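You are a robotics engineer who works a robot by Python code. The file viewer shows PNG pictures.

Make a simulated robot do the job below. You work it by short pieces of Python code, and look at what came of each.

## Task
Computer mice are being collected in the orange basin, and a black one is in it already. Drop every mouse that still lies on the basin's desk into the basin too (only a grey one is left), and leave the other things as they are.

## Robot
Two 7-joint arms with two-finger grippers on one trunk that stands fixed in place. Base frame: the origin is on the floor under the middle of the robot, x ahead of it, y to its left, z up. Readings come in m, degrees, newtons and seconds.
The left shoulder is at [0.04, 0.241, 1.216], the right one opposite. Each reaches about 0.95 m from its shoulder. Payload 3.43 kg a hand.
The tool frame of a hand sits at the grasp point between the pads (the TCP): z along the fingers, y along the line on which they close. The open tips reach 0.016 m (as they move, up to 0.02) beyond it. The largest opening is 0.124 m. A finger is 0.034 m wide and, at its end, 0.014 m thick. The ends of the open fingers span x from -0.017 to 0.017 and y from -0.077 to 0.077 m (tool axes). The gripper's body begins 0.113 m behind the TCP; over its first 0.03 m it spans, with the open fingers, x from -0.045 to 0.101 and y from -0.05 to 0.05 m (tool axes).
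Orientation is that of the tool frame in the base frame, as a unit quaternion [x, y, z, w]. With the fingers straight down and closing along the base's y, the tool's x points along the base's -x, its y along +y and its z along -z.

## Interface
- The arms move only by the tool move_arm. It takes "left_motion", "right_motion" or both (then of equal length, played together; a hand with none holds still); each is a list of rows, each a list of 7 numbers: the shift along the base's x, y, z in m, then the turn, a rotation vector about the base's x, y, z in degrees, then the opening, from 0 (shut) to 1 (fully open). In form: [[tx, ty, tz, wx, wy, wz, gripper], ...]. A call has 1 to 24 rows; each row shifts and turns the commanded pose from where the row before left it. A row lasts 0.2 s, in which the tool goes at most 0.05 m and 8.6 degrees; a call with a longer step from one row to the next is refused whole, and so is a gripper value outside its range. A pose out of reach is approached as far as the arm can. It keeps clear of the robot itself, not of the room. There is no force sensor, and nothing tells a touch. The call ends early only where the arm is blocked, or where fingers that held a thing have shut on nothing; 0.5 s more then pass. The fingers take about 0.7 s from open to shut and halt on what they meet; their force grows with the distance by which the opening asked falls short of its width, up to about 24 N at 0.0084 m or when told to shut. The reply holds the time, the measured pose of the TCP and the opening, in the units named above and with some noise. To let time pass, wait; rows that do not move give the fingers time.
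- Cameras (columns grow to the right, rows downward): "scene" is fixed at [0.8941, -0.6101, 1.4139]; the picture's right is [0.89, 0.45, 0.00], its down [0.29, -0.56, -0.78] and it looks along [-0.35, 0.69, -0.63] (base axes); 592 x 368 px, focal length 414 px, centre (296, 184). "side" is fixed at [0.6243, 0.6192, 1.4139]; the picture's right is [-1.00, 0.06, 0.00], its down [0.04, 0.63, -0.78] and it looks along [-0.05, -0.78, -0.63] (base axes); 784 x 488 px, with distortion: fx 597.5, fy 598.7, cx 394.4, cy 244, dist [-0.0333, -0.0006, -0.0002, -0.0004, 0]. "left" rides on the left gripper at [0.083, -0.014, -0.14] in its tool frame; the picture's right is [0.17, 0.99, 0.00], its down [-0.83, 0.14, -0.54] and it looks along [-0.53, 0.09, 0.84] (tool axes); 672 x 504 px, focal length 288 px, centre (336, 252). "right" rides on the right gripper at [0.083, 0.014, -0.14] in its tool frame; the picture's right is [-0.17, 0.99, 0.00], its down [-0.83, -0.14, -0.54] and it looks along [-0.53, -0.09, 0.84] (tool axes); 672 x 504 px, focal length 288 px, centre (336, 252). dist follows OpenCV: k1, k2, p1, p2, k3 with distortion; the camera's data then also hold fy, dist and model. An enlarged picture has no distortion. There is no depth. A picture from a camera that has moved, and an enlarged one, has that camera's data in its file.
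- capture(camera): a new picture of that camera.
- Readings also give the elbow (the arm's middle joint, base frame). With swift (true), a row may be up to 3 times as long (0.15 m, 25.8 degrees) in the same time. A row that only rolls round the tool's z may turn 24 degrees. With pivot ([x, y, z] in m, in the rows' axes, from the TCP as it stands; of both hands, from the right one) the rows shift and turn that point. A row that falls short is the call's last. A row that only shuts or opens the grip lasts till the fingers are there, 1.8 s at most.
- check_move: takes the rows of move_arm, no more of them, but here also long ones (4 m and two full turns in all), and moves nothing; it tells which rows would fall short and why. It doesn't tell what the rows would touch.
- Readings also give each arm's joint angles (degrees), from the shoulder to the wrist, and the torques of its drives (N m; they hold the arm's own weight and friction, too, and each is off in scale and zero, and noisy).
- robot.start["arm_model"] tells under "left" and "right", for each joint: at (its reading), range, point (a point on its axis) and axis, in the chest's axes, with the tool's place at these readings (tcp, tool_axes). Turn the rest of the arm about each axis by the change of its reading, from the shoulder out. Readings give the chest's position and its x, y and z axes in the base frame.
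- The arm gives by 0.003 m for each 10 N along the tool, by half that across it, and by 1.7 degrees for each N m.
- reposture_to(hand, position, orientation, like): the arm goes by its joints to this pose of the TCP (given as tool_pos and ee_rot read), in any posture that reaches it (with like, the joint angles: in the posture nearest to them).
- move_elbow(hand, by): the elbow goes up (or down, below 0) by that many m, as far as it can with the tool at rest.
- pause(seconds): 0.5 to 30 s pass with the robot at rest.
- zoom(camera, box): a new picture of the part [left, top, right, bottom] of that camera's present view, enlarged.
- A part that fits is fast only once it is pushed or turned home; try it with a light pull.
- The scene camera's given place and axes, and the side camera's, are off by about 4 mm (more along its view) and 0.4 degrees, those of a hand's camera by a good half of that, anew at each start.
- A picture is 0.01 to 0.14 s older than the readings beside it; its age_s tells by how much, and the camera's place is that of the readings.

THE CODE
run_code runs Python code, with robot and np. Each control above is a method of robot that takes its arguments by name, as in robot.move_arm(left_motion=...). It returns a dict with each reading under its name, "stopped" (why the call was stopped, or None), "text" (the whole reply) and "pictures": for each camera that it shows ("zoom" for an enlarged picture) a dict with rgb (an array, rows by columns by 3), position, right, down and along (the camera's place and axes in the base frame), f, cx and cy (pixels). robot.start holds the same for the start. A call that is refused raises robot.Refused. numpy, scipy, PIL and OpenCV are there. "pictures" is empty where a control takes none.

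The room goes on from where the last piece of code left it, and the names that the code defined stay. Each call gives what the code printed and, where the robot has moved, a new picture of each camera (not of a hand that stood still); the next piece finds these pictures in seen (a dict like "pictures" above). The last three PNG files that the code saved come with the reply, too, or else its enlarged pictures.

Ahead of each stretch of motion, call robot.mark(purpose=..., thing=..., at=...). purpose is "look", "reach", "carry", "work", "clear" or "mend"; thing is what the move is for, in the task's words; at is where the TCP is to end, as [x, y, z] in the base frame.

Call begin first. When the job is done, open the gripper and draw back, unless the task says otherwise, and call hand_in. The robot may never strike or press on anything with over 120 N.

Request:
begin()

```text
The code runs in /workdir/runs/start0.
time_s: 0.0
left_tool_pos: [0.4369, 0.2267, 1.0722]
left_ee_rot: [-0.025, 1.0, -0.001, 0.001]
left_finger_gap: 0.1239
left_joint angles: [106.7, 53.5, -92.7, 119.1, 142.6, -116.0, 107.5]
left_joint torques: [13.35, -0.31, 11.95, -2.91, -0.05, 0.0, 0.27]
left_elbow: [0.2733, 0.5174, 1.2833]
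right_tool_pos: [0.4003, -0.115, 1.1127]
right_ee_rot: [-0.024, 1.0, 0.001, 0.001]
right_finger_gap: 0.1239
right_joint angles: [105.1, 37.3, -82.5, 119.6, -112.9, 121.6, -140.1]
right_joint torques: [16.98, -1.35, 7.34, -3.01, 0.12, 0.25, 0.01]
right_elbow: [0.3373, -0.4387, 1.2996]
chest position: [0.0003, 0.0001, 1.2157]
chest axes: [[1.0, 0.0, 0.0], [0.0, 1.0, 0.0], [0.0, 0.0, 1.0]]
at 0 s; pictures: scene, right, left, side
```

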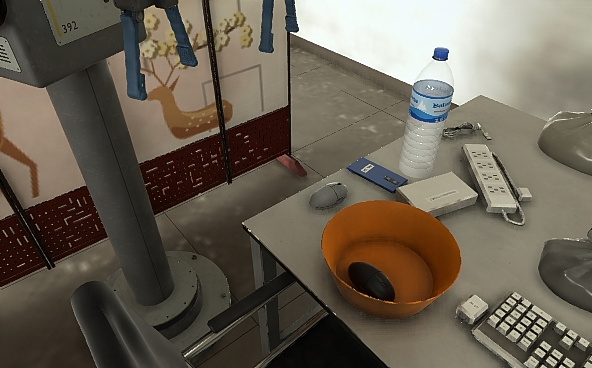

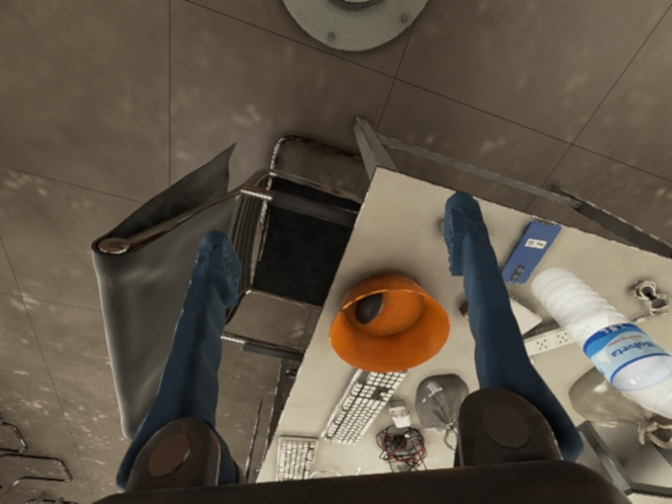

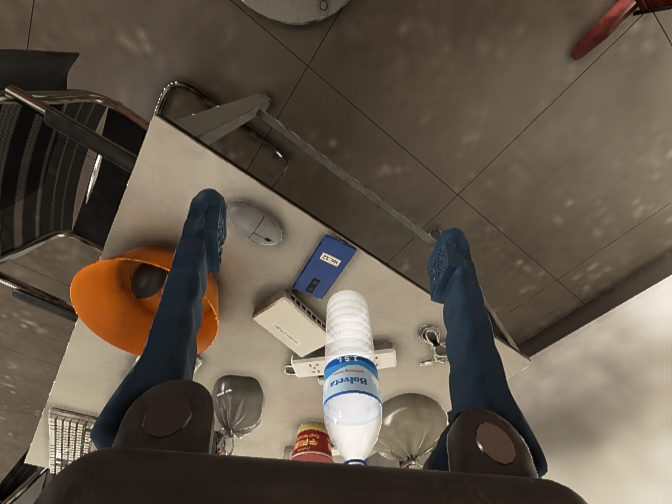

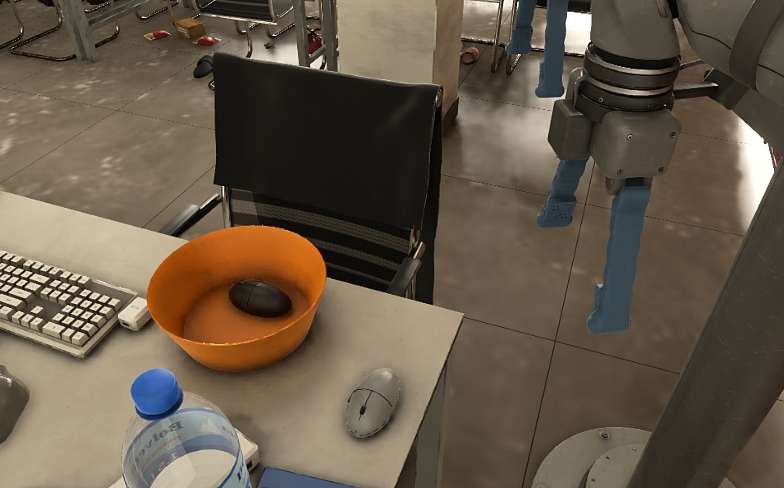

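```python
import numpy as np, cv2
from PIL import Image
S=robot.start
print(S.keys())
for k,p in S['pictures'].items():
    print(k,{a:(b if a!='rgb' else b.shape) for a,b in p.items()})
Z={}
for cam,box in [('side',[320,350,440,450]),('scene',[290,165,370,225]),('left',[205,180,305,260])]:
    r=robot.zoom(camera=cam,box=box)
    Z[cam]=r['pictures']['zoom']
    print(cam,{a:(b if a!='rgb' else b.shape) for a,b in Z[cam].items()})
```

```text
dict_keys(['stopped', 'text', 'time_s', 'left_tool_pos', 'left_ee_rot', 'left_finger_gap', 'left_joint angles', 'left_joint torques', 'left_elbow', 'right_tool_pos', 'right_ee_rot', 'right_finger_gap', 'right_joint angles', 'right_joint torques', 'right_elbow', 'chest position', 'chest axes', 'pictures', 'arm_model'])
scene {'position': array([ 0.8941, -0.6101,  1.4139]), 'right': array([0.8924, 0.4513, 0.    ]), 'down': array([ 0.2851, -0.5637, -0.7752]), 'along': array([-0.3499,  0.6918, -0.6317]), 'f': 414.3, 'cx': 296.0, 'cy': 184.0, 'age_s': 0.044, 'rgb': (368, 592, 3)}
right {'position': array([ 0.3152, -0.1051,  1.2532]), 'right': array([0.1201, 0.9928, 0.0021]), 'down': array([ 0.8366, -0.1023,  0.5382]), 'along': array([ 0.5345, -0.0629, -0.8427]), 'f': 287.5, 'cx': 336.0, 'cy': 252.0, 'age_s': 0.023, 'rgb': (504, 672, 3)}
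left {'position': array([0.3555, 0.209 , 1.2122]), 'right': array([-2.147e-01,  9.767e-01,  4.000e-04]), 'down': array([0.8221, 0.1805, 0.5399]), 'along': array([ 0.5273,  0.1163, -0.8417]), 'f': 287.5, 'cx': 336.0, 'cy': 252.0, 'age_s': 0.018, 'rgb': (504, 672, 3)}
side {'position': array([0.6243, 0.6192, 1.4139]), 'right': array([-0.9982,  0.0593,  0.    ]), 'down': array([ 0.0374,  0.6288, -0.7767]), 'along': array([-0.0461, -0.7753, -0.6299]), 'f': 597.5, 'cx': 394.4, 'cy': 244.0, 'fy': 598.7, 'dist': array([-0.0333, -0.0006, -0.0002, -0.0004,  0.    ]), 'model': 'radial', 'age_s': 0.035, 'rgb': (488, 784, 3)}
side {'position': array([0.6243, 0.6192, 1.4139]), 'right': array([-0.9982,  0.0593,  0.    ]), 'down': array([ 0.0374,  0.6288, -0.7767]), 'along': array([-0.0461, -0.7753, -0.6299]), 'f': 2899.9, 'cx': 461.9, 'cy': -514.3, 'age_s': 0.035, 'rgb': (488, 784, 3)}
scene {'position': array([ 0.8941, -0.6101,  1.4139]), 'right': array([0.8924, 0.4513, 0.    ]), 'down': array([ 0.2851, -0.5637, -0.7752]), 'along': array([-0.3499,  0.6918, -0.6317]), 'f': 2541.0, 'cx': 87.5, 'cy': 116.5, 'age_s': 0.044, 'rgb': (368, 592, 3)}
left {'position': array([0.3555, 0.209 , 1.2122]), 'right': array([-2.147e-01,  9.767e-01,  4.000e-04]), 'down': array([0.8221, 0.1805, 0.5399]), 'along': array([ 0.5273,  0.1163, -0.8417]), 'f': 1811.1, 'cx': 846.3, 'cy': 453.6, 'age_s': 0.018, 'rgb': (504, 672, 3)}
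at 0 s; pictures: 002_zoom.png, 003_zoom.png, 004_zoom.png
```

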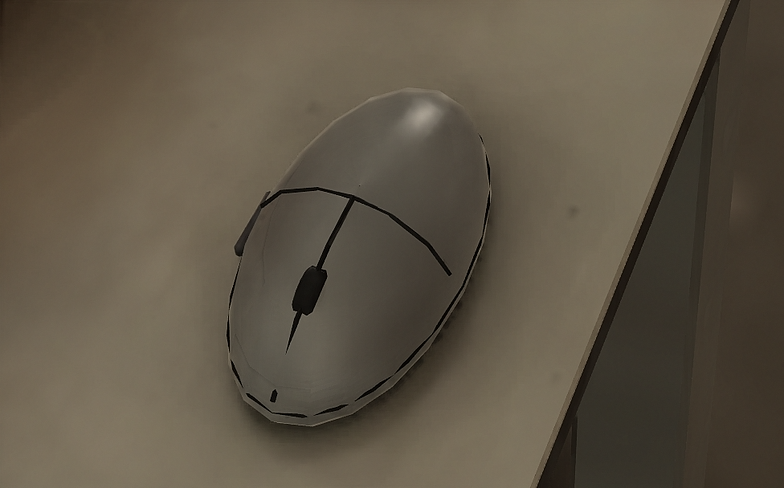

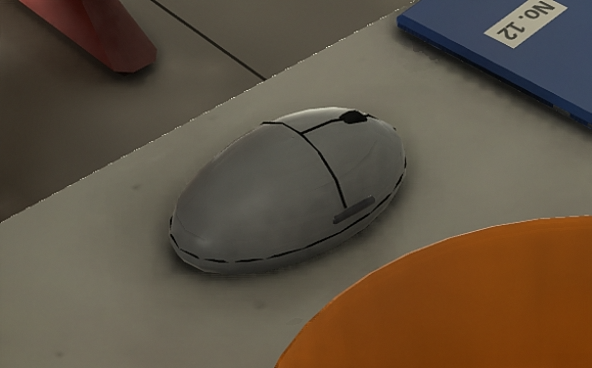

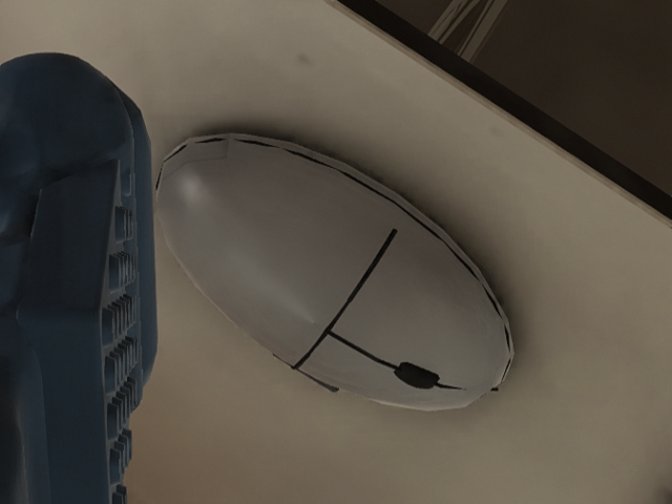

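```python
def ray(p,uv):
    u,v=uv
    if 'dist' in p:
        K=np.array([[p['f'],0,p['cx']],[0,p['fy'],p['cy']],[0,0,1]])
        x,y=cv2.undistortPoints(np.array([[[u,v]]],float),K,p['dist'])[0,0]
    else:
        x=(u-p['cx'])/p['f'];y=(v-p['cy'])/p['f']
    d=p['along']+x*p['right']+y*p['down']
    return np.array(p['position']),d/np.linalg.norm(d)
def tri(obs):
    A=np.zeros((3,3));b=np.zeros(3);R=[]
    for p,uv in obs:
        o,d=ray(p,uv);M=np.eye(3)-np.outer(d,d);A+=M;b+=M@o;R.append((M,o))
    X=np.linalg.solve(A,b)
    return X.round(4),[round(float(np.linalg.norm(M@(X-o))),4) for M,o in R]
def onz(p,uv,z):
    o,d=ray(p,uv);return (o+d*(z-o[2])/d[2])
def proj(p,X):
    X=np.atleast_2d(X)-p['position']
    x=X@p['right']/(X@p['along']);y=X@p['down']/(X@p['along'])
    if 'dist' in p:
        k1,k2,p1,p2,k3=p['dist'];r2=x*x+y*y;s=1+k1*r2+k2*r2*r2
        x,y=x*s+2*p1*x*y+p2*(r2+2*x*x),y*s+p1*(r2+2*y*y)+2*p2*x*y
    return np.stack([x*p['f']+p['cx'],y*p.get('fy',p['f'])+p['cy']],1)
P=S['pictures']
print('T',tri([(Z['side'],(353,198)),(Z['scene'],(302,134)),(Z['left'],(329,331))]))
print('wheel',tri([(Z['side'],(310,288)),(Z['scene'],(353,116)),(Z['left'],(417,375))]))
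print('corner',tri([(P['side'],(463,314)),(P['scene'],(243,223)),(P['left'],(155,114)),(P['right'],(378,167))]))
print('stain',tri([(Z['side'],(573,211)),(Z['left'],(303,59)),(Z['scene'],(136,187))]))
print('stain',tri([(Z['side'],(313,106)),(Z['scene'],(259,304))]))
print('cap',tri([(P['side'],(155,385)),(P['scene'],(441,50))]))
Z2={}
for cam,box in [('side',[130,210,345,385]),('scene',[305,190,475,325]),('scene',[400,80,592,330])]:
    r=robot.zoom(camera=cam,box=box)
    Z2.setdefault(cam,r['pictures']['zoom'])
```

```text
T (array([0.6223, 0.1241, 0.7688]), [0.0049, 0.004, 0.0036])
wheel (array([0.6344, 0.1489, 0.7642]), [0.0052, 0.0041, 0.0038])
corner (array([ 0.4731, -0.046 ,  0.7289]), [0.004, 0.0035, 0.0017, 0.0015])
stain (array([0.5596, 0.104 , 0.7319]), [0.0051, 0.0037, 0.0044])
stain (array([0.6318, 0.0652, 0.7307]), [0.004, 0.004])
cap (array([0.7778, 0.34  , 1.0643]), [0.0033, 0.0033])
at 0 s; pictures: 005_zoom.png, 006_zoom.png, 007_zoom.png
```

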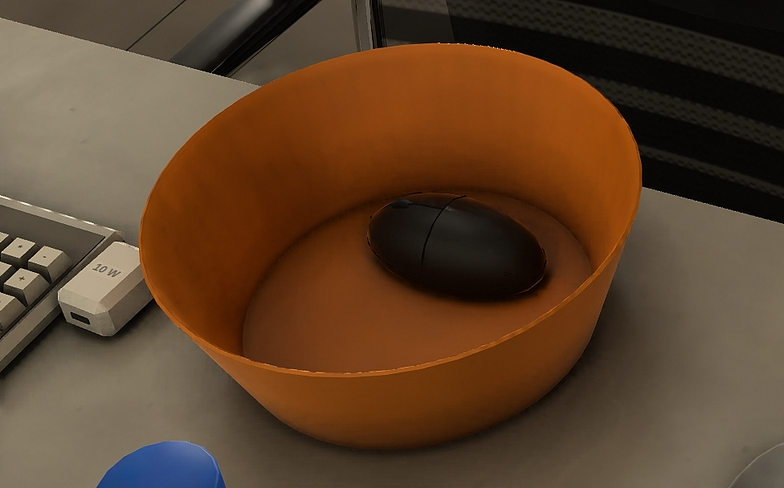

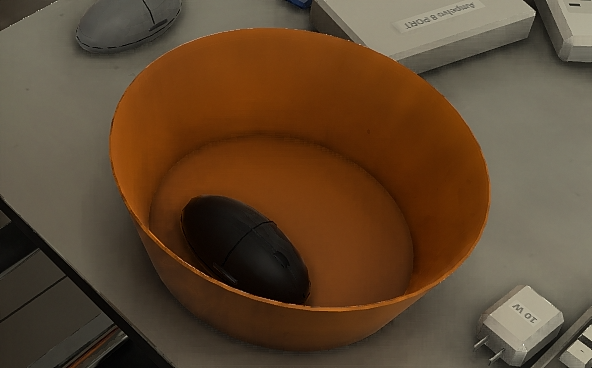

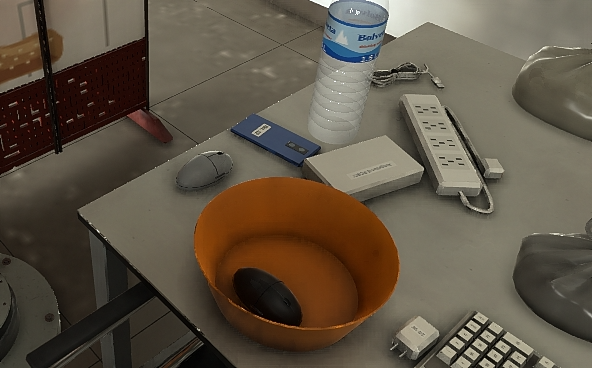

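```python
from scipy.optimize import least_squares
rs=[(140,240),(160,175),(230,108),(330,60),(440,43),(540,58),(610,105),(641,180),(615,255),(540,320),(440,363),(340,376),(240,360),(165,305)]
rc=[(110,145),(130,85),(190,40),(260,28),(340,40),(420,78),(475,140),(490,195),(465,260),(400,299),(320,309),(230,287),(160,243),(120,190)]
def circ(pts):
    pts=np.array(pts)[:,:2]
    r=least_squares(lambda q:np.linalg.norm(pts-q[:2],axis=1)-q[2],[*pts.mean(0),.1]);return r.x.round(4),np.abs(r.fun).max().round(4)
for z in [.81,.82,.83,.84,.85]:
    print(z,circ([onz(Z2['side'],u,z) for u in rs]),circ([onz(Z2['scene'],u,z) for u in rc]))
print('bottom',circ([onz(Z2['scene'],u,.734) for u in [(150,220),(170,170),(220,140),(270,134),(330,148),(385,187),(413,245),(408,285)]]),circ([onz(Z2['side'],u,.734) for u in [(243,340),(260,280),(310,228),(370,198),(500,192),(560,218),(592,265)]]))
print('black T',tri([(Z2['side'],(443,208)),(Z2['scene'],(252,231))]),'wheel',tri([(Z2['side'],(401,205)),(Z2['scene'],(281,260))]))
print('black ends',[onz(Z2['side'],u,.745).round(3) for u in [(369,228),(547,268),(450,297)]],[onz(Z2['scene'],u,.745).round(3) for u in [(190,203),(305,300)]])
seam={'left':[(158,190),(165,160),(190,140),(228,137),(285,146),(340,168),(400,203),(450,245),(485,285),(506,325),(511,355),(497,385)],
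'side':[(481,138),(490,190),(486,225),(470,275),(445,320),(415,355),(380,385),(330,411),(290,416),(255,402),(236,372),(228,330),(233,290)],
'scene':[(171,235),(185,252),(215,261),(255,260),(300,247),(345,228),(385,203),(404,175),(404,155)]}
for z in [.735,.74,.745]:
  for c in seam:
    pts=np.array([onz(Z[c],u,z) for u in seam[c]])[:,:2]
    def f(q):
        d=pts-q[:2];a=d@[np.cos(q[2]),np.sin(q[2])];b=d@[-np.sin(q[2]),np.cos(q[2])]
        return (np.hypot(a/q[3],b/q[4])-1)*.04
    r=least_squares(f,[.62,.12,1.1,.06,.03]);print(z,c,r.x.round(4),np.degrees(r.x[2]).round(1),np.abs(r.fun).max().round(4))
for c,(a,b) in {'side':((353,198),(310,288)),'scene':((302,134),(353,116)),'left':((329,331),(417,375))}.items():
    A=onz(Z[c],a,.7688);B=onz(Z[c],b,.7642);print(c,A.round(4),B.round(4),np.degrees(np.arctan2(*(B-A)[1::-1])))
print('phone',[onz(P['left'],u,.738).round(3) for u in [(326,234),(357,249),(321,298),(293,287)]])
print('switch',[onz(P['left'],u,.76).round(3) for u in [(252,317),(285,294),(302,357)]])
print(S['arm_model'])
```

```text
0.81 (array([ 0.8185, -0.0557,  0.1313]), np.float64(0.0013)) (array([ 0.8085, -0.0353,  0.1326]), np.float64(0.0016))
0.82 (array([ 0.8153, -0.0446,  0.1291]), np.float64(0.0013)) (array([ 0.81  , -0.0448,  0.1304]), np.float64(0.0016))
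0.83 (array([ 0.8121, -0.0334,  0.1269]), np.float64(0.0013)) (array([ 0.8114, -0.0543,  0.1282]), np.float64(0.0016))
0.84 (array([ 0.8089, -0.0222,  0.1248]), np.float64(0.0013)) (array([ 0.8128, -0.0639,  0.126 ]), np.float64(0.0015))
0.85 (array([ 0.8057, -0.011 ,  0.1226]), np.float64(0.0013)) (array([ 0.8142, -0.0734,  0.1238]), np.float64(0.0015))
bottom (array([ 0.8109, -0.0447,  0.0974]), np.float64(0.0006)) (array([ 0.816 , -0.0467,  0.0972]), np.float64(0.0012))
black T (array([ 0.8005, -0.0847,  0.7699]), [0.0027, 0.0027]) wheel (array([ 0.8262, -0.095 ,  0.7642]), [0.003, 0.003])
black ends [array([ 0.851, -0.097,  0.745]), array([ 0.745, -0.058,  0.745]), array([ 0.797, -0.038,  0.745])] [array([ 0.744, -0.061,  0.745]), array([ 0.846, -0.106,  0.745])]
0.735 left [0.6252 0.1157 1.0949 0.057  0.0309] 62.7 0.0003
0.735 side [0.6227 0.1219 1.0969 0.0561 0.0308] 62.8 0.0003
0.735 scene [0.6154 0.1244 1.0552 0.0561 0.0277] 60.5 0.0008
0.74 left [0.6224 0.1167 1.0949 0.0564 0.0305] 62.7 0.0003
0.74 side [0.6227 0.1256 1.0969 0.0556 0.0306] 62.8 0.0003
0.74 scene [0.6174 0.119  1.0552 0.0557 0.0275] 60.5 0.0008
0.745 left [0.6195 0.1177 1.0949 0.0558 0.0302] 62.7 0.0003
0.745 side [0.6227 0.1292 1.0969 0.0552 0.0304] 62.8 0.0003
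0.745 scene [0.6195 0.1136 1.0552 0.0553 0.0273] 60.5 0.0008
side [0.6247 0.1294 0.7688] [0.637  0.1543 0.7642] 63.78759916449162
scene [0.618  0.1251 0.7688] [0.63   0.1502 0.7642] 64.52401053489048
left [0.6245 0.1207 0.7688] [0.6364 0.1453 0.7642] 64.23929610508621
phone [array([0.617, 0.247, 0.738]), array([0.637, 0.313, 0.738]), array([0.776, 0.268, 0.738]), array([0.758, 0.204, 0.738])]
switch [array([0.843, 0.128, 0.76 ]), array([0.762, 0.191, 0.76 ]), array([0.954, 0.256, 0.76 ])]
{'left': {'at': [106.68, 53.51, -92.66, 119.1, 142.56, -116.02, 107.48], 'range': [[-66.0, 170.0], [-23.0, 147.0], [-147.0, 147.0], [2.0, 144.0], [-164.0, 164.0], [-164.0, 164.0], [-172.0, 172.0]], 'point': [[0.04, 0.1683, 0.0], [0.04, 0.2412, 0.0], [0.1026, 0.3296, 0.0187], [0.2731, 0.5172, 0.0683], [0.3438, 0.4332, 0.0843], [0.4359, 0.2273, 0.1023], [0.4359, 0.2273, 0.0473]], 'axis': [[0.0, -1.0, 0.0], [-0.287, 0.0, 0.9579], [-0.5696, -0.804, -0.1706], [0.2509, 0.0276, -0.9676], [-0.4068, 0.91, -0.0795], [-0.8384, 0.2184, 0.4994], [-0.0008, 0.0004, 1.0]], 'slides': [False, False, False, False, False, False, False], 'tcp': [0.4361, 0.2272, -0.1428], 'tool_axes': [[-0.9987, -0.0503, -0.0008], [-0.0503, 0.9987, -0.0005], [0.0008, -0.0004, -1.0]]}, 'right': {'at': [105.07, 37.35, -82.5, 119.57, -112.93, 121.55, -140.11], 'range': [[-66.0, 170.0], [-23.0, 147.0], [-147.0, 147.0], [2.0, 144.0], [-164.0, 164.0], [-164.0, 164.0], [-172.0, 172.0]], 'point': [[0.04, -0.1684, 0.0], [0.04, -0.2413, 0.0], [0.1244, -0.3079, 0.0227], [0.3383, -0.4388, 0.0845], [0.3778, -0.3383, 0.1098], [0.3998, -0.1155, 0.1423], [0.3997, -0.1154, 0.0873]], 'axis': [[0.0, -1.0, 0.0], [0.26, 0.0, -0.9656], [0.7677, -0.6066, 0.2067], [-0.3342, -0.1038, 0.9368], [0.0968, 0.9849, 0.1436], [-0.5865, 0.6382, -0.4987], [-0.0009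, 0.0015, -1.0]], 'slides': [False, False, False, False, False, False, False], 'tcp': [0.3995, -0.1151, -0.1027], 'tool_axes': [[-0.9989, -0.0471, 0.0008], [-0.0472, 0.9989, 0.0016], [-0.0009, 0.0015, -1.0]]}}
at 0 s; pictures: none, as the robot has not moved
```

```python
from scipy.spatial.transform import Rotation as Ro, Slerp
def ori(head,tilt=0):
    h=np.radians(head);t=np.radians(tilt)
    e=np.array([np.cos(h),np.sin(h),0]);up=np.array([0,0,1.])
    z=e*np.sin(t)-up*np.cos(t);x=e*np.cos(t)+up*np.sin(t)
    return Ro.from_matrix(np.stack([x,np.cross(z,x),z],1))
def row(p0,R0,p1,R1,g):
    return [*map(float,np.array(p1)-np.array(p0)),*map(float,(R1*R0.inv()).as_rotvec(degrees=True)),float(g)]
p0=np.array(S['left_tool_pos']);R0=Ro.from_quat(S['left_ee_rot'])
Rg=ori(63.5);pg=np.array([.621,.120,.753]);ppre=pg+[0,0,.09]
base=[row(p0,R0,ppre,Rg,1),row(ppre,Rg,pg,Rg,1),row(pg,Rg,pg+[0,0,.13],Rg,1)]
print(robot.check_move(left_motion=base)['text'])
for pd,t in [([.80,.003,.785],32),([.80,.003,.785],36),([.80,.003,.785],40),([.815,-.002,.785],40),([.815,-.002,.785],44),([.79,.005,.785],33)]:
    pd=np.array(pd);Rd=ori(-22,t);pa=pd+[-.02,.008,.10]
    print(pd,t,robot.check_move(left_motion=base+[row(pg+[0,0,.13],Rg,pa,Rd,1),row(pa,Rd,pd,Rd,1)])['text'])
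r=robot.zoom(camera='side',box=[480,20,760,345]);zs=r['pictures']['zoom']
r=robot.zoom(camera='scene',box=[90,0,310,110])
```

```text
every row is in reach
[0.8   0.003 0.785] 32 every row is in reach
[0.8   0.003 0.785] 36 every row is in reach
[0.8   0.003 0.785] 40 every row is in reach
[ 0.815 -0.002  0.785] 40 every row is in reach
[ 0.815 -0.002  0.785] 44 every row is in reach
[0.79  0.005 0.785] 33 every row is in reach
at 0 s; pictures: scene, side, 015_zoom.png, 016_zoom.png
```

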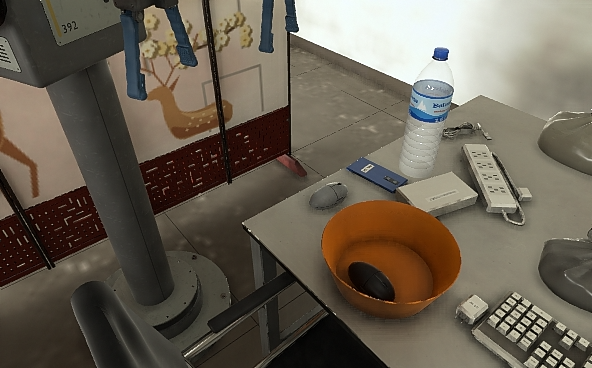

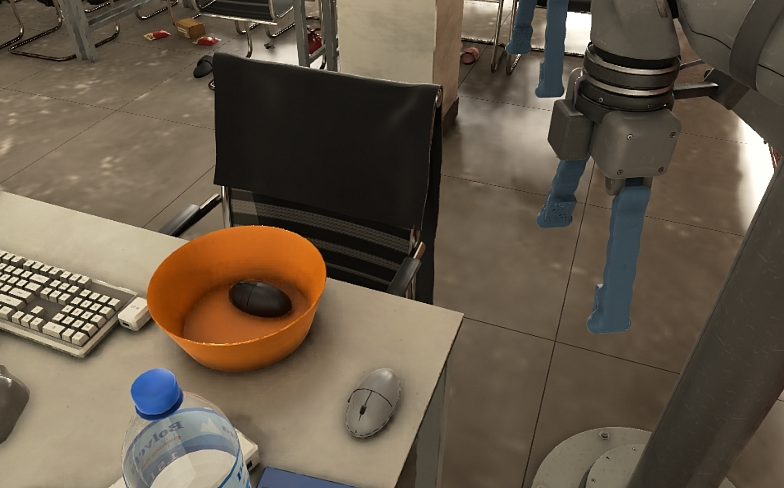

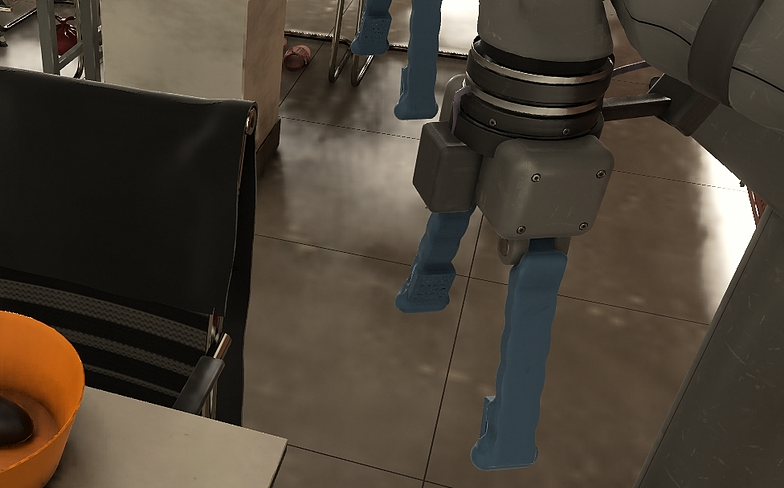

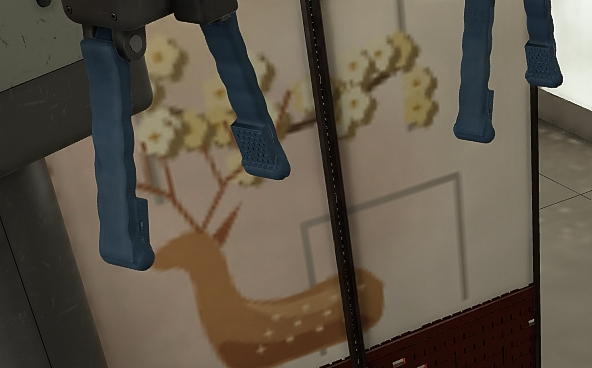

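```python
def ease(n,ramp=2):
    w=np.array([min(1,(i+1)/(ramp+1),(n-i)/(ramp+1)) for i in range(n)]);return np.r_[0,np.cumsum(w)/w.sum()]
def mk(ps,Rs,gs):
    gs=np.broadcast_to(gs,len(ps)-1)
    rows=[row(ps[i],Rs[i],ps[i+1],Rs[i+1],gs[i]) for i in range(len(ps)-1)]
    a=np.array(rows);print(len(rows),'rows, max step',np.linalg.norm(a[:,:3],axis=1).max().round(4),np.linalg.norm(a[:,3:6],axis=1).max().round(2))
    return rows
def bez(pts,s):
    pts=[np.array(p,float) for p in pts]
    while len(pts)>1: pts=[a*(1-s)+b*s for a,b in zip(pts,pts[1:])]
    return pts[0]
def sl(Ra,Rb,s): return Ro.from_rotvec((Rb*Ra.inv()).as_rotvec()*s)*Ra
ppre=np.array([.621,.120,.815])
ss=ease(17)
rows=mk([bez([p0,ppre+[0,0,.13],ppre],s) for s in ss],[sl(R0,Rg,s) for s in ss],1)
c=robot.check_move(left_motion=rows)['text'];print(c)
if 'every row' in c:
    robot.mark(purpose='reach',thing='grey mouse',at=pg.tolist())
    r=robot.move_arm(left_motion=rows);print(r['text'])
```

```text
17 rows, max step 0.0307 7.96
every row is in reach
time_s: 4.0
left_tool_pos: [0.6204, 0.1204, 0.8156]
left_ee_rot: [0.85, 0.526, -0.001, -0.002]
left_finger_gap: 0.1239
left_joint angles: [64.6, 19.3, -70.5, 68.4, 99.8, -110.5, -35.9]
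left_joint torques: [18.39, 1.82, 10.28, 5.65, -0.11, 0.04, 0.29]
left_elbow: [0.3633, 0.3355, 1.069]
right_tool_pos: [0.4003, -0.115, 1.1127]
right_ee_rot: [-0.024, 1.0, 0.001, 0.001]
right_finger_gap: 0.1239
right_joint angles: [105.1, 37.3, -82.5, 119.6, -112.9, 121.6, -140.1]
right_joint torques: [16.59, -0.74, 7.02, -2.74, 0.1, 0.2, -0.02]
right_elbow: [0.3373, -0.4387, 1.2996]
left joints allow a turn about the tool's z of: [130.0, -210.0]
chest position: [0.0003, 0.0001, 1.2157]
chest axes: [[1.0, 0.0, 0.0], [0.0, 1.0, 0.0], [0.0, 0.0, 1.0]]
at 4 s; pictures: scene, left, side
```

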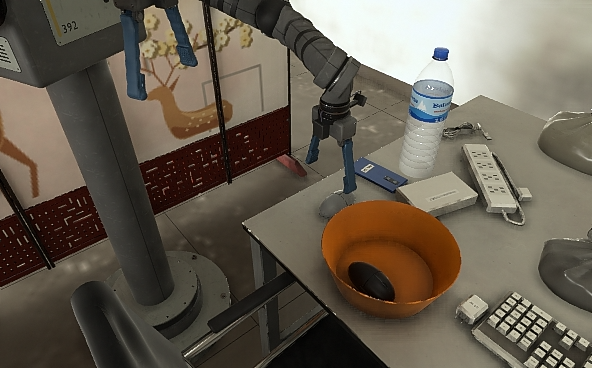

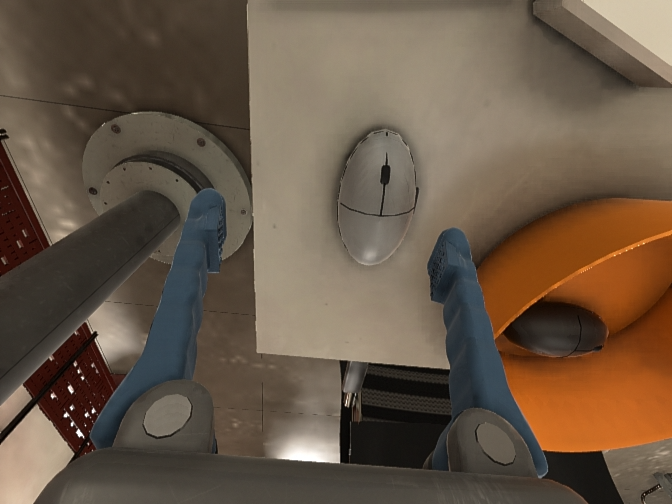

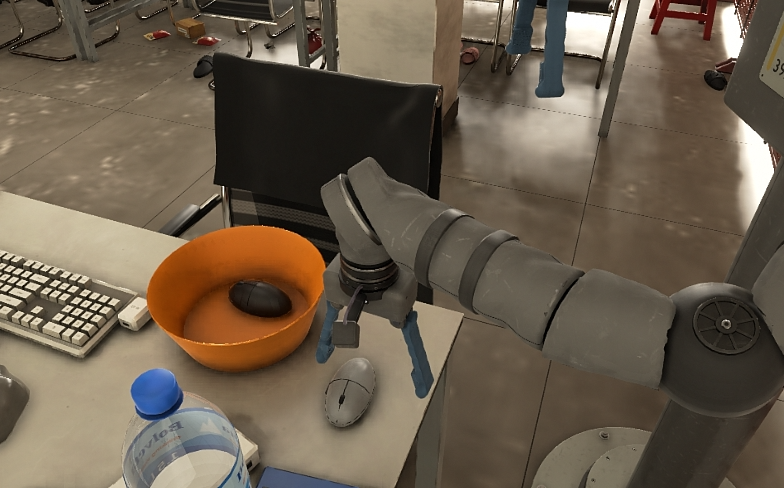

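```python
last=r
Z3={}
for cam,box in [('side',[295,345,415,440]),('scene',[300,170,380,230]),('left',[275,115,485,275])]:
    Z3[cam]=robot.zoom(camera=cam,box=box)['pictures']['zoom']
print(tri([(seen['left'],(381,215)),(seen['side'],(347,380))]))
```

```text
(array([0.654 , 0.102 , 0.7595]), [0.0042, 0.0042])
at 4 s; pictures: 021_zoom.png, 022_zoom.png, 023_zoom.png
```

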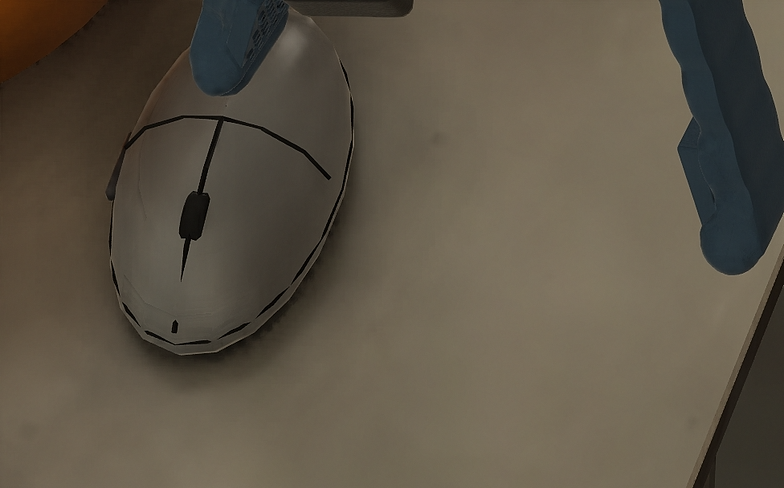

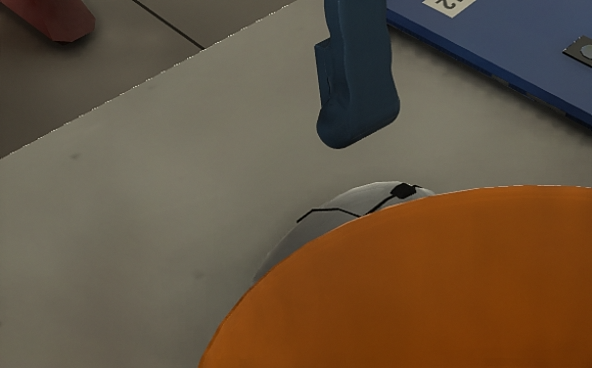

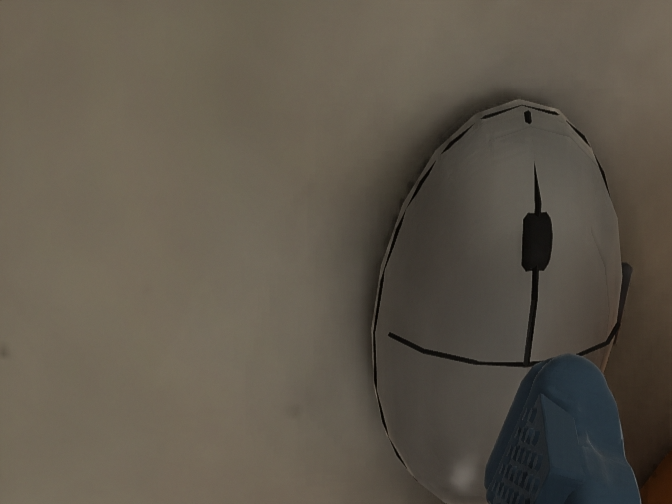

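```python
print('T',tri([(Z3['side'],(221,118)),(Z3['left'],(527,364)),(Z3['scene'],(362,217))]))
print('wheel',tri([(Z3['side'],(195,214)),(Z3['left'],(537,241)),(Z3['scene'],(403,190))]))
C={}
for cam in ['side','scene','left']:
    q=robot.capture(camera=cam);C[cam]=q['pictures'][cam];print(q.get('time_s'))
    Image.fromarray(C[cam]['rgb']).save(f'c_{cam}.png')
```

```text
T (array([0.689 , 0.0838, 0.7687]), [0.0047, 0.0021, 0.0035])
wheel (array([0.6955, 0.111 , 0.7633]), [0.0044, 0.0022, 0.0032])
None
None
None
at 4 s; pictures: c_side.png, c_scene.png, c_left.png
```

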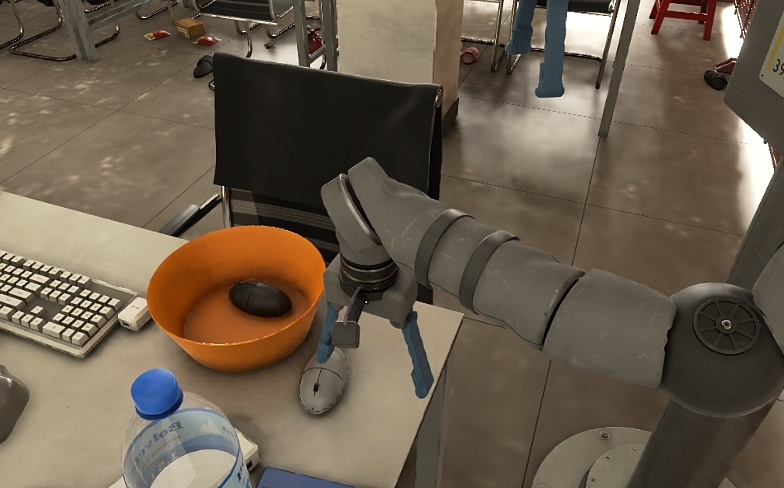

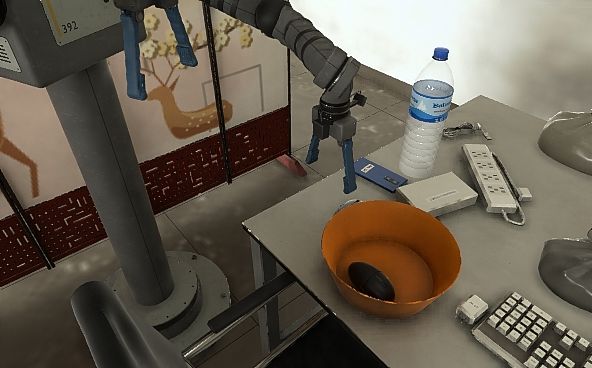

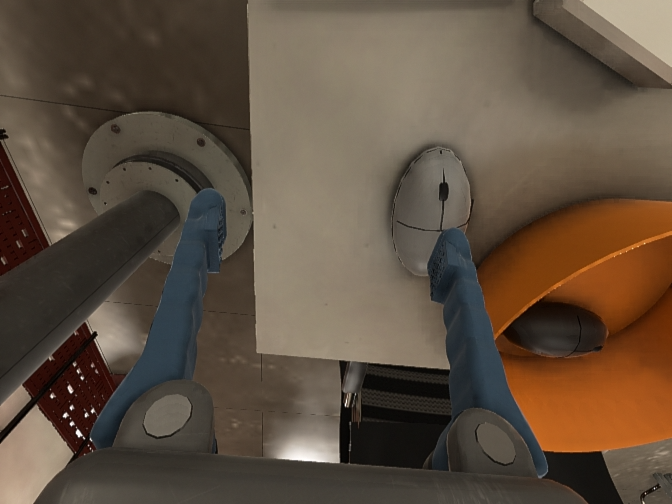

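```python
Z4={}
for cam,box in [('side',[270,250,490,410]),('scene',[270,85,410,215]),('left',[380,130,672,460])]:
    Z4[cam]=robot.zoom(camera=cam,box=box)['pictures']['zoom']
```

```text
at 4 s; pictures: 027_zoom.png, 028_zoom.png, 029_zoom.png
```

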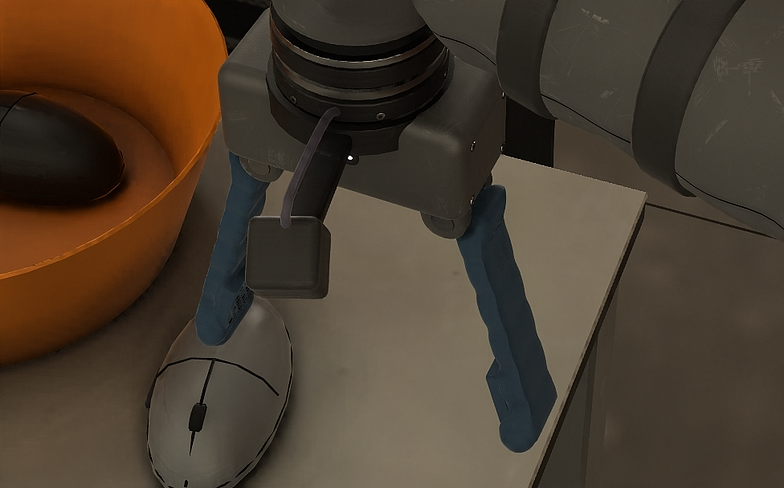

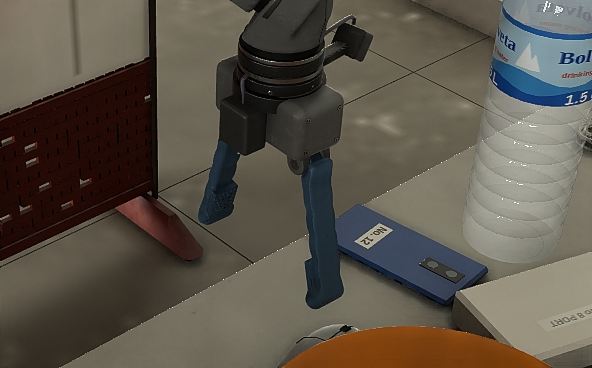

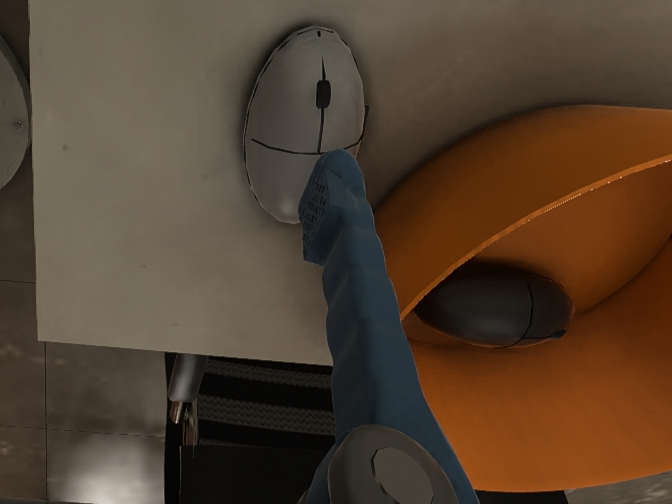

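```python
pc=np.array(last['left_tool_pos']);Rc=Ro.from_quat(last['left_ee_rot'])
def ontool(p,uv,x):
    o,d=ray(p,uv);o=Rc.inv().apply(o-pc);d=Rc.inv().apply(d);return (o+d*(x-o[0])/d[0]).round(4)
print('pivots',ontool(C['left'],(168,415),.017),ontool(C['left'],(496,443),.017),ontool(Z4['side'],(437,222),.017),ontool(Z4['side'],(254,167),.017))
print('pivot tri',Rc.inv().apply(tri([(C['left'],(168,415)),(Z4['side'],(437,222))])[0]-pc))
print('outer -y',[ontool(C['left'],u,.015) for u in [(207,188),(191,203),(176,255),(160,310),(143,350),(110,400),(92,435)]])
print('outer +y',[ontool(C['left'],u,.015) for u in [(452,228),(467,240),(480,285),(494,335),(506,380),(530,425),(547,463)]])
print('side',[ontool(Z4['side'],u,.015) for u in [(516,452),(535,435),(520,380),(500,310),(480,245),(458,240),(480,320),(486,378),(500,425)]])
rl=[(402,320),(440,277),(500,235),(560,202),(620,176),(670,160),(480,490),(560,490),(620,482),(670,472)]
for z in [.815,.82,.825]:
    pts=np.array([onz(Z4['left'],u,z) for u in rl]);print(z,circ(pts),np.linalg.norm(pts[:,:2]-[.813,-.045],axis=1).round(4))
for c,(a,b) in {'side':((221,118),(195,214)),'scene':((362,217),(403,190)),'left':((527,364),(537,241))}.items():
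    A=onz(Z3[c],a,.7688);B=onz(Z3[c],b,.7638);print(c,A.round(4),B.round(4),np.degrees(np.arctan2(*(B-A)[1::-1])))
sm=[(405,470),(385,425),(376,370),(377,310),(387,255),(405,205),(440,152),(480,119),(522,104),(560,112),(590,145),(610,195)]
for z in [.737,.74]:
    pts=np.array([onz(Z3['left'],u,z) for u in sm])[:,:2]
    def f(q):
        d=pts-q[:2];a=d@[np.cos(q[2]),np.sin(q[2])];b=d@[-np.sin(q[2]),np.cos(q[2])]
        return (np.hypot(a/.056,b/.0305)-1)*.04
    q=least_squares(f,[.69,.08,1.3]);print(z,q.x.round(4),np.degrees(q.x[2]),np.abs(q.fun).max())
print('desk',tri([(Z3['left'],(3,351)),(Z['left'],(303,59))]),tri([(C['left'],(257,352)),(P['left'],(155,114)),(P['right'],(378,167))]))
```

```text
pivots [ 0.017  -0.0378 -0.1085] [ 0.017   0.0341 -0.1085] [ 0.017  -0.0361 -0.1032] [ 0.017   0.0404 -0.1024]
pivot tri [ 0.02079227 -0.03731379 -0.10922643]
outer -y [array([ 0.015 , -0.0749,  0.0131]), array([ 0.015 , -0.0748, -0.008 ]), array([ 0.015 , -0.0622, -0.0516]), array([ 0.015 , -0.0543, -0.0789]), array([ 0.015 , -0.0516, -0.0926]), array([ 0.015 , -0.0514, -0.1055]), array([ 0.015 , -0.0504, -0.1124])]
outer +y [array([0.015 , 0.067 , 0.0103]), array([ 0.015 ,  0.0711, -0.0026]), array([ 0.015 ,  0.0601, -0.0441]), array([ 0.015 ,  0.0523, -0.0727]), array([ 0.015 ,  0.0474, -0.0901]), array([ 0.015 ,  0.0473, -0.1025]), array([ 0.015 ,  0.0463, -0.1109])]
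side [array([ 0.015 , -0.0699,  0.0203]), array([ 0.015 , -0.0777,  0.0051]), array([ 0.015 , -0.0704, -0.026 ]), array([ 0.015 , -0.0613, -0.0632]), array([ 0.015 , -0.0526, -0.0957]), array([ 0.015 , -0.0438, -0.0947]), array([ 0.015 , -0.0531, -0.0538]), array([ 0.015 , -0.0561, -0.0202]), array([ 0.015 , -0.0626,  0.0063])]
0.815 (array([ 0.8204, -0.0624,  0.1357]), np.float64(0.0013)) [0.1197 0.1198 0.1177 0.117  0.1168 0.1164 0.1483 0.152  0.1536 0.1557]
0.82 (array([ 0.8141, -0.0531,  0.1309]), np.float64(0.0013)) [0.1248 0.1257 0.124  0.1232 0.1226 0.1216 0.1376 0.1383 0.1386 0.14  ]
0.825 (array([ 0.8079, -0.0439,  0.1261]), np.float64(0.0012)) [0.1301 0.1318 0.1304 0.1294 0.1285 0.1271 0.1276 0.125  0.1237 0.1243]
side [0.6925 0.0875 0.7688] [0.6987 0.1148 0.7638] 77.23130984053299
scene [0.6855 0.0837 0.7688] [0.6924 0.1107 0.7638] 75.66868647754738
left [0.6889 0.0813 0.7688] [0.6954 0.1088 0.7638] 76.64294858882094
0.737 [0.6881 0.0769 1.3036] 74.689688495373 0.0011622169828778173
0.74 [0.6877 0.0776 1.3208] 75.67833768449499 0.0008968085858667508
desk (array([0.5601, 0.1034, 0.7347]), [0.002, 0.002]) (array([ 0.4725, -0.0459,  0.7318]), [0.0016, 0.0005, 0.0014])
at 4 s; pictures: none, as the robot has not moved
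```

```python
T0=np.array([0.6223,0.1241,0.7688]);e0=np.array([np.cos(np.radians(64)),np.sin(np.radians(64)),0]);n0=np.array([e0[1],-e0[0],0])
def onplane(p,uv,X,n):
    o,d=ray(p,uv);return o+d*((X-o)@n)/(d@n)
for c,t,us in [('side',(353,198),[(390,215),(428,244),(451,275),(316,189),(280,192),(262,207)]),('left',(329,331),[(352,298),(378,257),(395,230),(310,352),(294,369)]),('scene',(302,134),[(319,153),(337,182),(346,208),(283,124),(263,124)])]:
    Tc=onz(Z[c],t,.7688)
    print(c,[(round((onplane(Z[c],u,Tc,e0)-Tc)@n0,4),round(onplane(Z[c],u,Tc,e0)[2],4)) for u in us])
BC=np.array([.812,-.046])
def hand_pts(gap):
    out=np.array([(0.049,-0.11),(0.051,-0.093),(0.054,-0.076),(0.062,-0.048),(0.069,-.026),(0.075,-0.005),(0.077,0.006),(0.075,.013),(.070,.016),(.064,.013),(.062,.007)])
    out=np.concatenate([np.linspace(a,b,6) for a,b in zip(out,out[1:])])
    pv=np.array([.036,-.108]);a=(0.124-gap)/2/.116
    d=out-pv;o=np.stack([d[:,0]*np.cos(a)-d[:,1]*np.sin(a),d[:,0]*np.sin(a)+d[:,1]*np.cos(a)],1)+pv
    F=np.array([[x,s*y,z] for y,z in o for s in (1,-1) for x in (-.017,0,.017)])
    B=np.array([[x,y,z] for x in np.linspace(-.047,.101,16) for y in np.linspace(-.055,.055,12) for z in np.linspace(-.113,-.25,15)])
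    return F,B
def basin_d(X):
    r=np.linalg.norm(X[:,:2]-BC,axis=1);q=np.stack([r,X[:,2]],1)
    a=np.array([.099,.731]);b=np.array([.13,.821]);t=np.clip((q-a)@(b-a)/((b-a)@(b-a)),0,1)
    return np.linalg.norm(q-(a+t[:,None]*(b-a)),axis=1).min()
def ori2(head,tilt,side):
    h=np.radians(head);e=np.array([np.cos(h),np.sin(h),0])
    return Ro.from_rotvec(-e*np.radians(side))*ori(head,tilt)
MC=np.array([.688,.079,.743])
for head,tilt,side in [(76.5,0,0),(76.5,-10,4),(80,-10,4),(80,-12,3),(80,-15,0),(80,-15,3),(80,-8,6),(80,0,8),(80,-5,8)]:
    R=ori2(head,tilt,side)
    p=MC-R.apply([0,0,.010])
    F,B=hand_pts(.082);low=(R.apply(F)+p)[:,2].min();p=p-R.apply([0,0,1])*(.734-low)
    F2,_=hand_pts(.06)
    print(head,tilt,side,p.round(4),R.apply([0,0,1]).round(2),'clear',basin_d(R.apply(F)+p).round(4),basin_d(R.apply(F2)+p).round(4),basin_d(R.apply(B)+p).round(4),robot.check_move(left_motion=[row(pc,Rc,p,R,.66)])['text'])
```

```text
side [(np.float64(-0.0109), np.float64(0.7669)), (np.float64(-0.022), np.float64(0.7599)), (np.float64(-0.0288), np.float64(0.7497)), (np.float64(0.0111), np.float64(0.7671)), (np.float64(0.0223), np.float64(0.7602)), (np.float64(0.0282), np.float64(0.7505))]
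left [(np.float64(-0.0116), np.float64(0.7663)), (np.float64(-0.0216), np.float64(0.7568)), (np.float64(-0.0281), np.float64(0.7501)), (np.float64(0.0155), np.float64(0.7591)), (np.float64(0.03), np.float64(0.7492))]
scene [(np.float64(0.0105), np.float64(0.7659)), (np.float64(0.0219), np.float64(0.7586)), (np.float64(0.0282), np.float64(0.7493)), (np.float64(-0.0114), np.float64(0.7665)), (np.float64(-0.0233), np.float64(0.7587))]
76.5 0 0 [0.688  0.079  0.7541] [ 0.  0. -1.] clear 0.0007 0.0003 0.0461 every row is in reach
76.5 -10 4 [0.6875 0.0822 0.7598] [ 0.03 -0.18 -0.98] clear 0.0077 0.0114 0.0582 every row is in reach
80 -10 4 [0.6874 0.0821 0.7598] [ 0.04 -0.18 -0.98] clear 0.0093 0.0128 0.0587 every row is in reach
80 -12 3 [0.6878 0.0826 0.7595] [ 0.01 -0.21 -0.98] clear 0.0102 0.0137 0.0579 every row is in reach
80 -15 0 [0.6887 0.0829 0.7576] [-0.04 -0.25 -0.97] clear 0.011 0.0143 0.0533 every row is in reach
80 -15 3 [0.6879 0.0836 0.76  ] [ 0.   -0.26 -0.96] clear 0.0127 0.0164 0.0597 every row is in reach
80 -8 6 [0.6866 0.0818 0.7609] [ 0.08 -0.16 -0.98] clear 0.0089 0.0131 0.0613 every row is in reach
80 0 8 [0.6856 0.0794 0.7604] [ 0.14 -0.02 -0.99] clear 0.0048 0.0085 0.0568 every row is in reach
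80 -5 8 [0.6857 0.0811 0.7617] [ 0.12 -0.11 -0.99] clear 0.008 0.0123 0.0625 every row is in reach
at 4 s; pictures: scene, side
```

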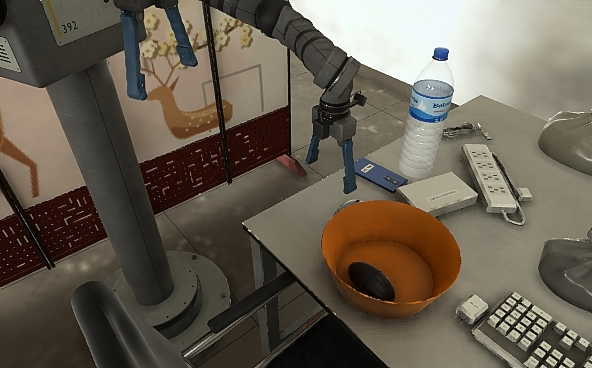

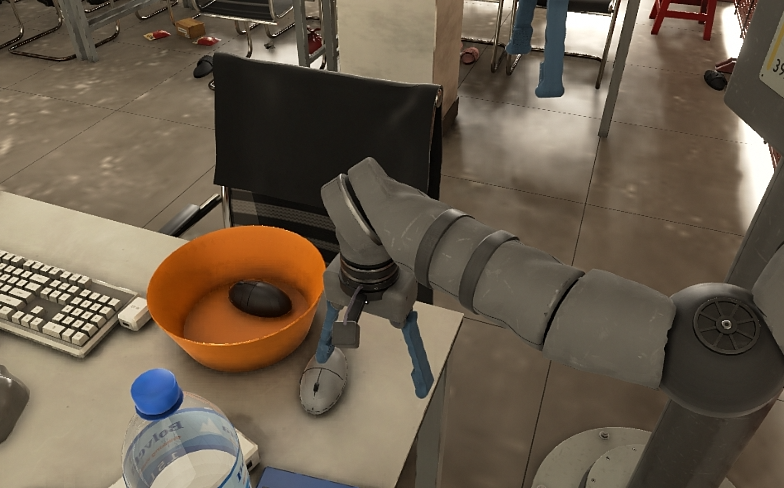

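```python
Rg=ori2(79,-13,1);pg=np.array([.6875,.0825,.7568])
ctrl=[pc,np.array([.675,.108,.8156]),np.array([.688,.099,.825]),np.array([.688,.091,.795]),pg]
ss=ease(10)
ps=[bez(ctrl,s) for s in ss];Rs=[sl(Rc,Rg,min(1,s/.65)) for s in ss]
gaps=[max(.082,.124-.014*(i+1)) for i in range(10)]
def mouse_d(X,c=(.688,.079),h=76.5):
    h=np.radians(h);d=X-np.array([*c,.739]);a=d@[np.cos(h),np.sin(h),0];b=d@[-np.sin(h),np.cos(h),0];z=np.maximum(d[:,2],0)
    return ((np.sqrt((a/.056)**2+(b/.0305)**2+(z/.0305)**2)-1)*.0305).min()
ok=True
for i,(p,R) in enumerate(zip(ps[1:],Rs[1:])):
    F,B=hand_pts(gaps[i-1] if i else .124);X=R.apply(F)+p
    print(p.round(3),basin_d(X).round(4),mouse_d(X).round(4),X[:,2].min().round(4));ok&=basin_d(X)>.006 and mouse_d(X)>.005
rows=mk(ps,Rs,np.array(gaps)/.124)
c=robot.check_move(left_motion=rows)['text'];print(c,ok)
if ok and 'every row' in c:
    robot.mark(purpose='reach',thing='grey mouse',at=pg.tolist())
    last=robot.move_arm(left_motion=rows);print(last['text'])
    for cam,box in [('side',[230,270,430,440]),('left',[200,140,560,420])]:
        robot.zoom(camera=cam,box=box)
```

```text
[0.629 0.118 0.816] 0.0387 0.0304 0.7994
[0.644 0.115 0.816] 0.0321 0.0303 0.7973
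[0.661 0.109 0.816] 0.0233 0.0326 0.7952
[0.673 0.104 0.815] 0.0187 0.0326 0.792
[0.68 0.1  0.81] 0.0125 0.0327 0.7867
[0.685 0.095 0.802] 0.0098 0.0283 0.7781
[0.687 0.091 0.79 ] 0.0087 0.0213 0.7661
[0.688 0.087 0.775] 0.0088 0.0141 0.7507
[0.688 0.084 0.763] 0.0097 0.0111 0.7388
[0.688 0.082 0.757] 0.0101 0.0103 0.7326
10 rows, max step 0.0179 3.88
every row is in reach True
time_s: 7.0
left_tool_pos: [0.6878, 0.0838, 0.7561]
left_ee_rot: [0.767, 0.631, -0.08, 0.08]
left_finger_gap: 0.0819
left_joint angles: [66.0, 1.3, -61.8, 23.5, 95.5, -89.9, -58.0]
left_joint torques: [20.39, 0.48, 4.01, 5.34, 0.15, 0.11, 0.26]
left_elbow: [0.3821, 0.2217, 1.0774]
right_tool_pos: [0.4003, -0.115, 1.1127]
right_ee_rot: [-0.024, 1.0, 0.001, 0.001]
right_finger_gap: 0.1239
right_joint angles: [105.1, 37.3, -82.5, 119.6, -112.9, 121.6, -140.1]
right_joint torques: [16.55, -0.31, 7.72, -2.4, 0.17, 0.15, 0.02]
right_elbow: [0.3373, -0.4387, 1.2996]
left joints allow a turn about the tool's z of: [110.0, -230.0]
chest position: [0.0003, 0.0001, 1.2157]
chest axes: [[1.0, 0.0, 0.0], [0.0, 1.0, 0.0], [0.0, 0.0, 1.0]]
at 7 s; pictures: scene, left, side, 042_zoom.png, 043_zoom.png
```

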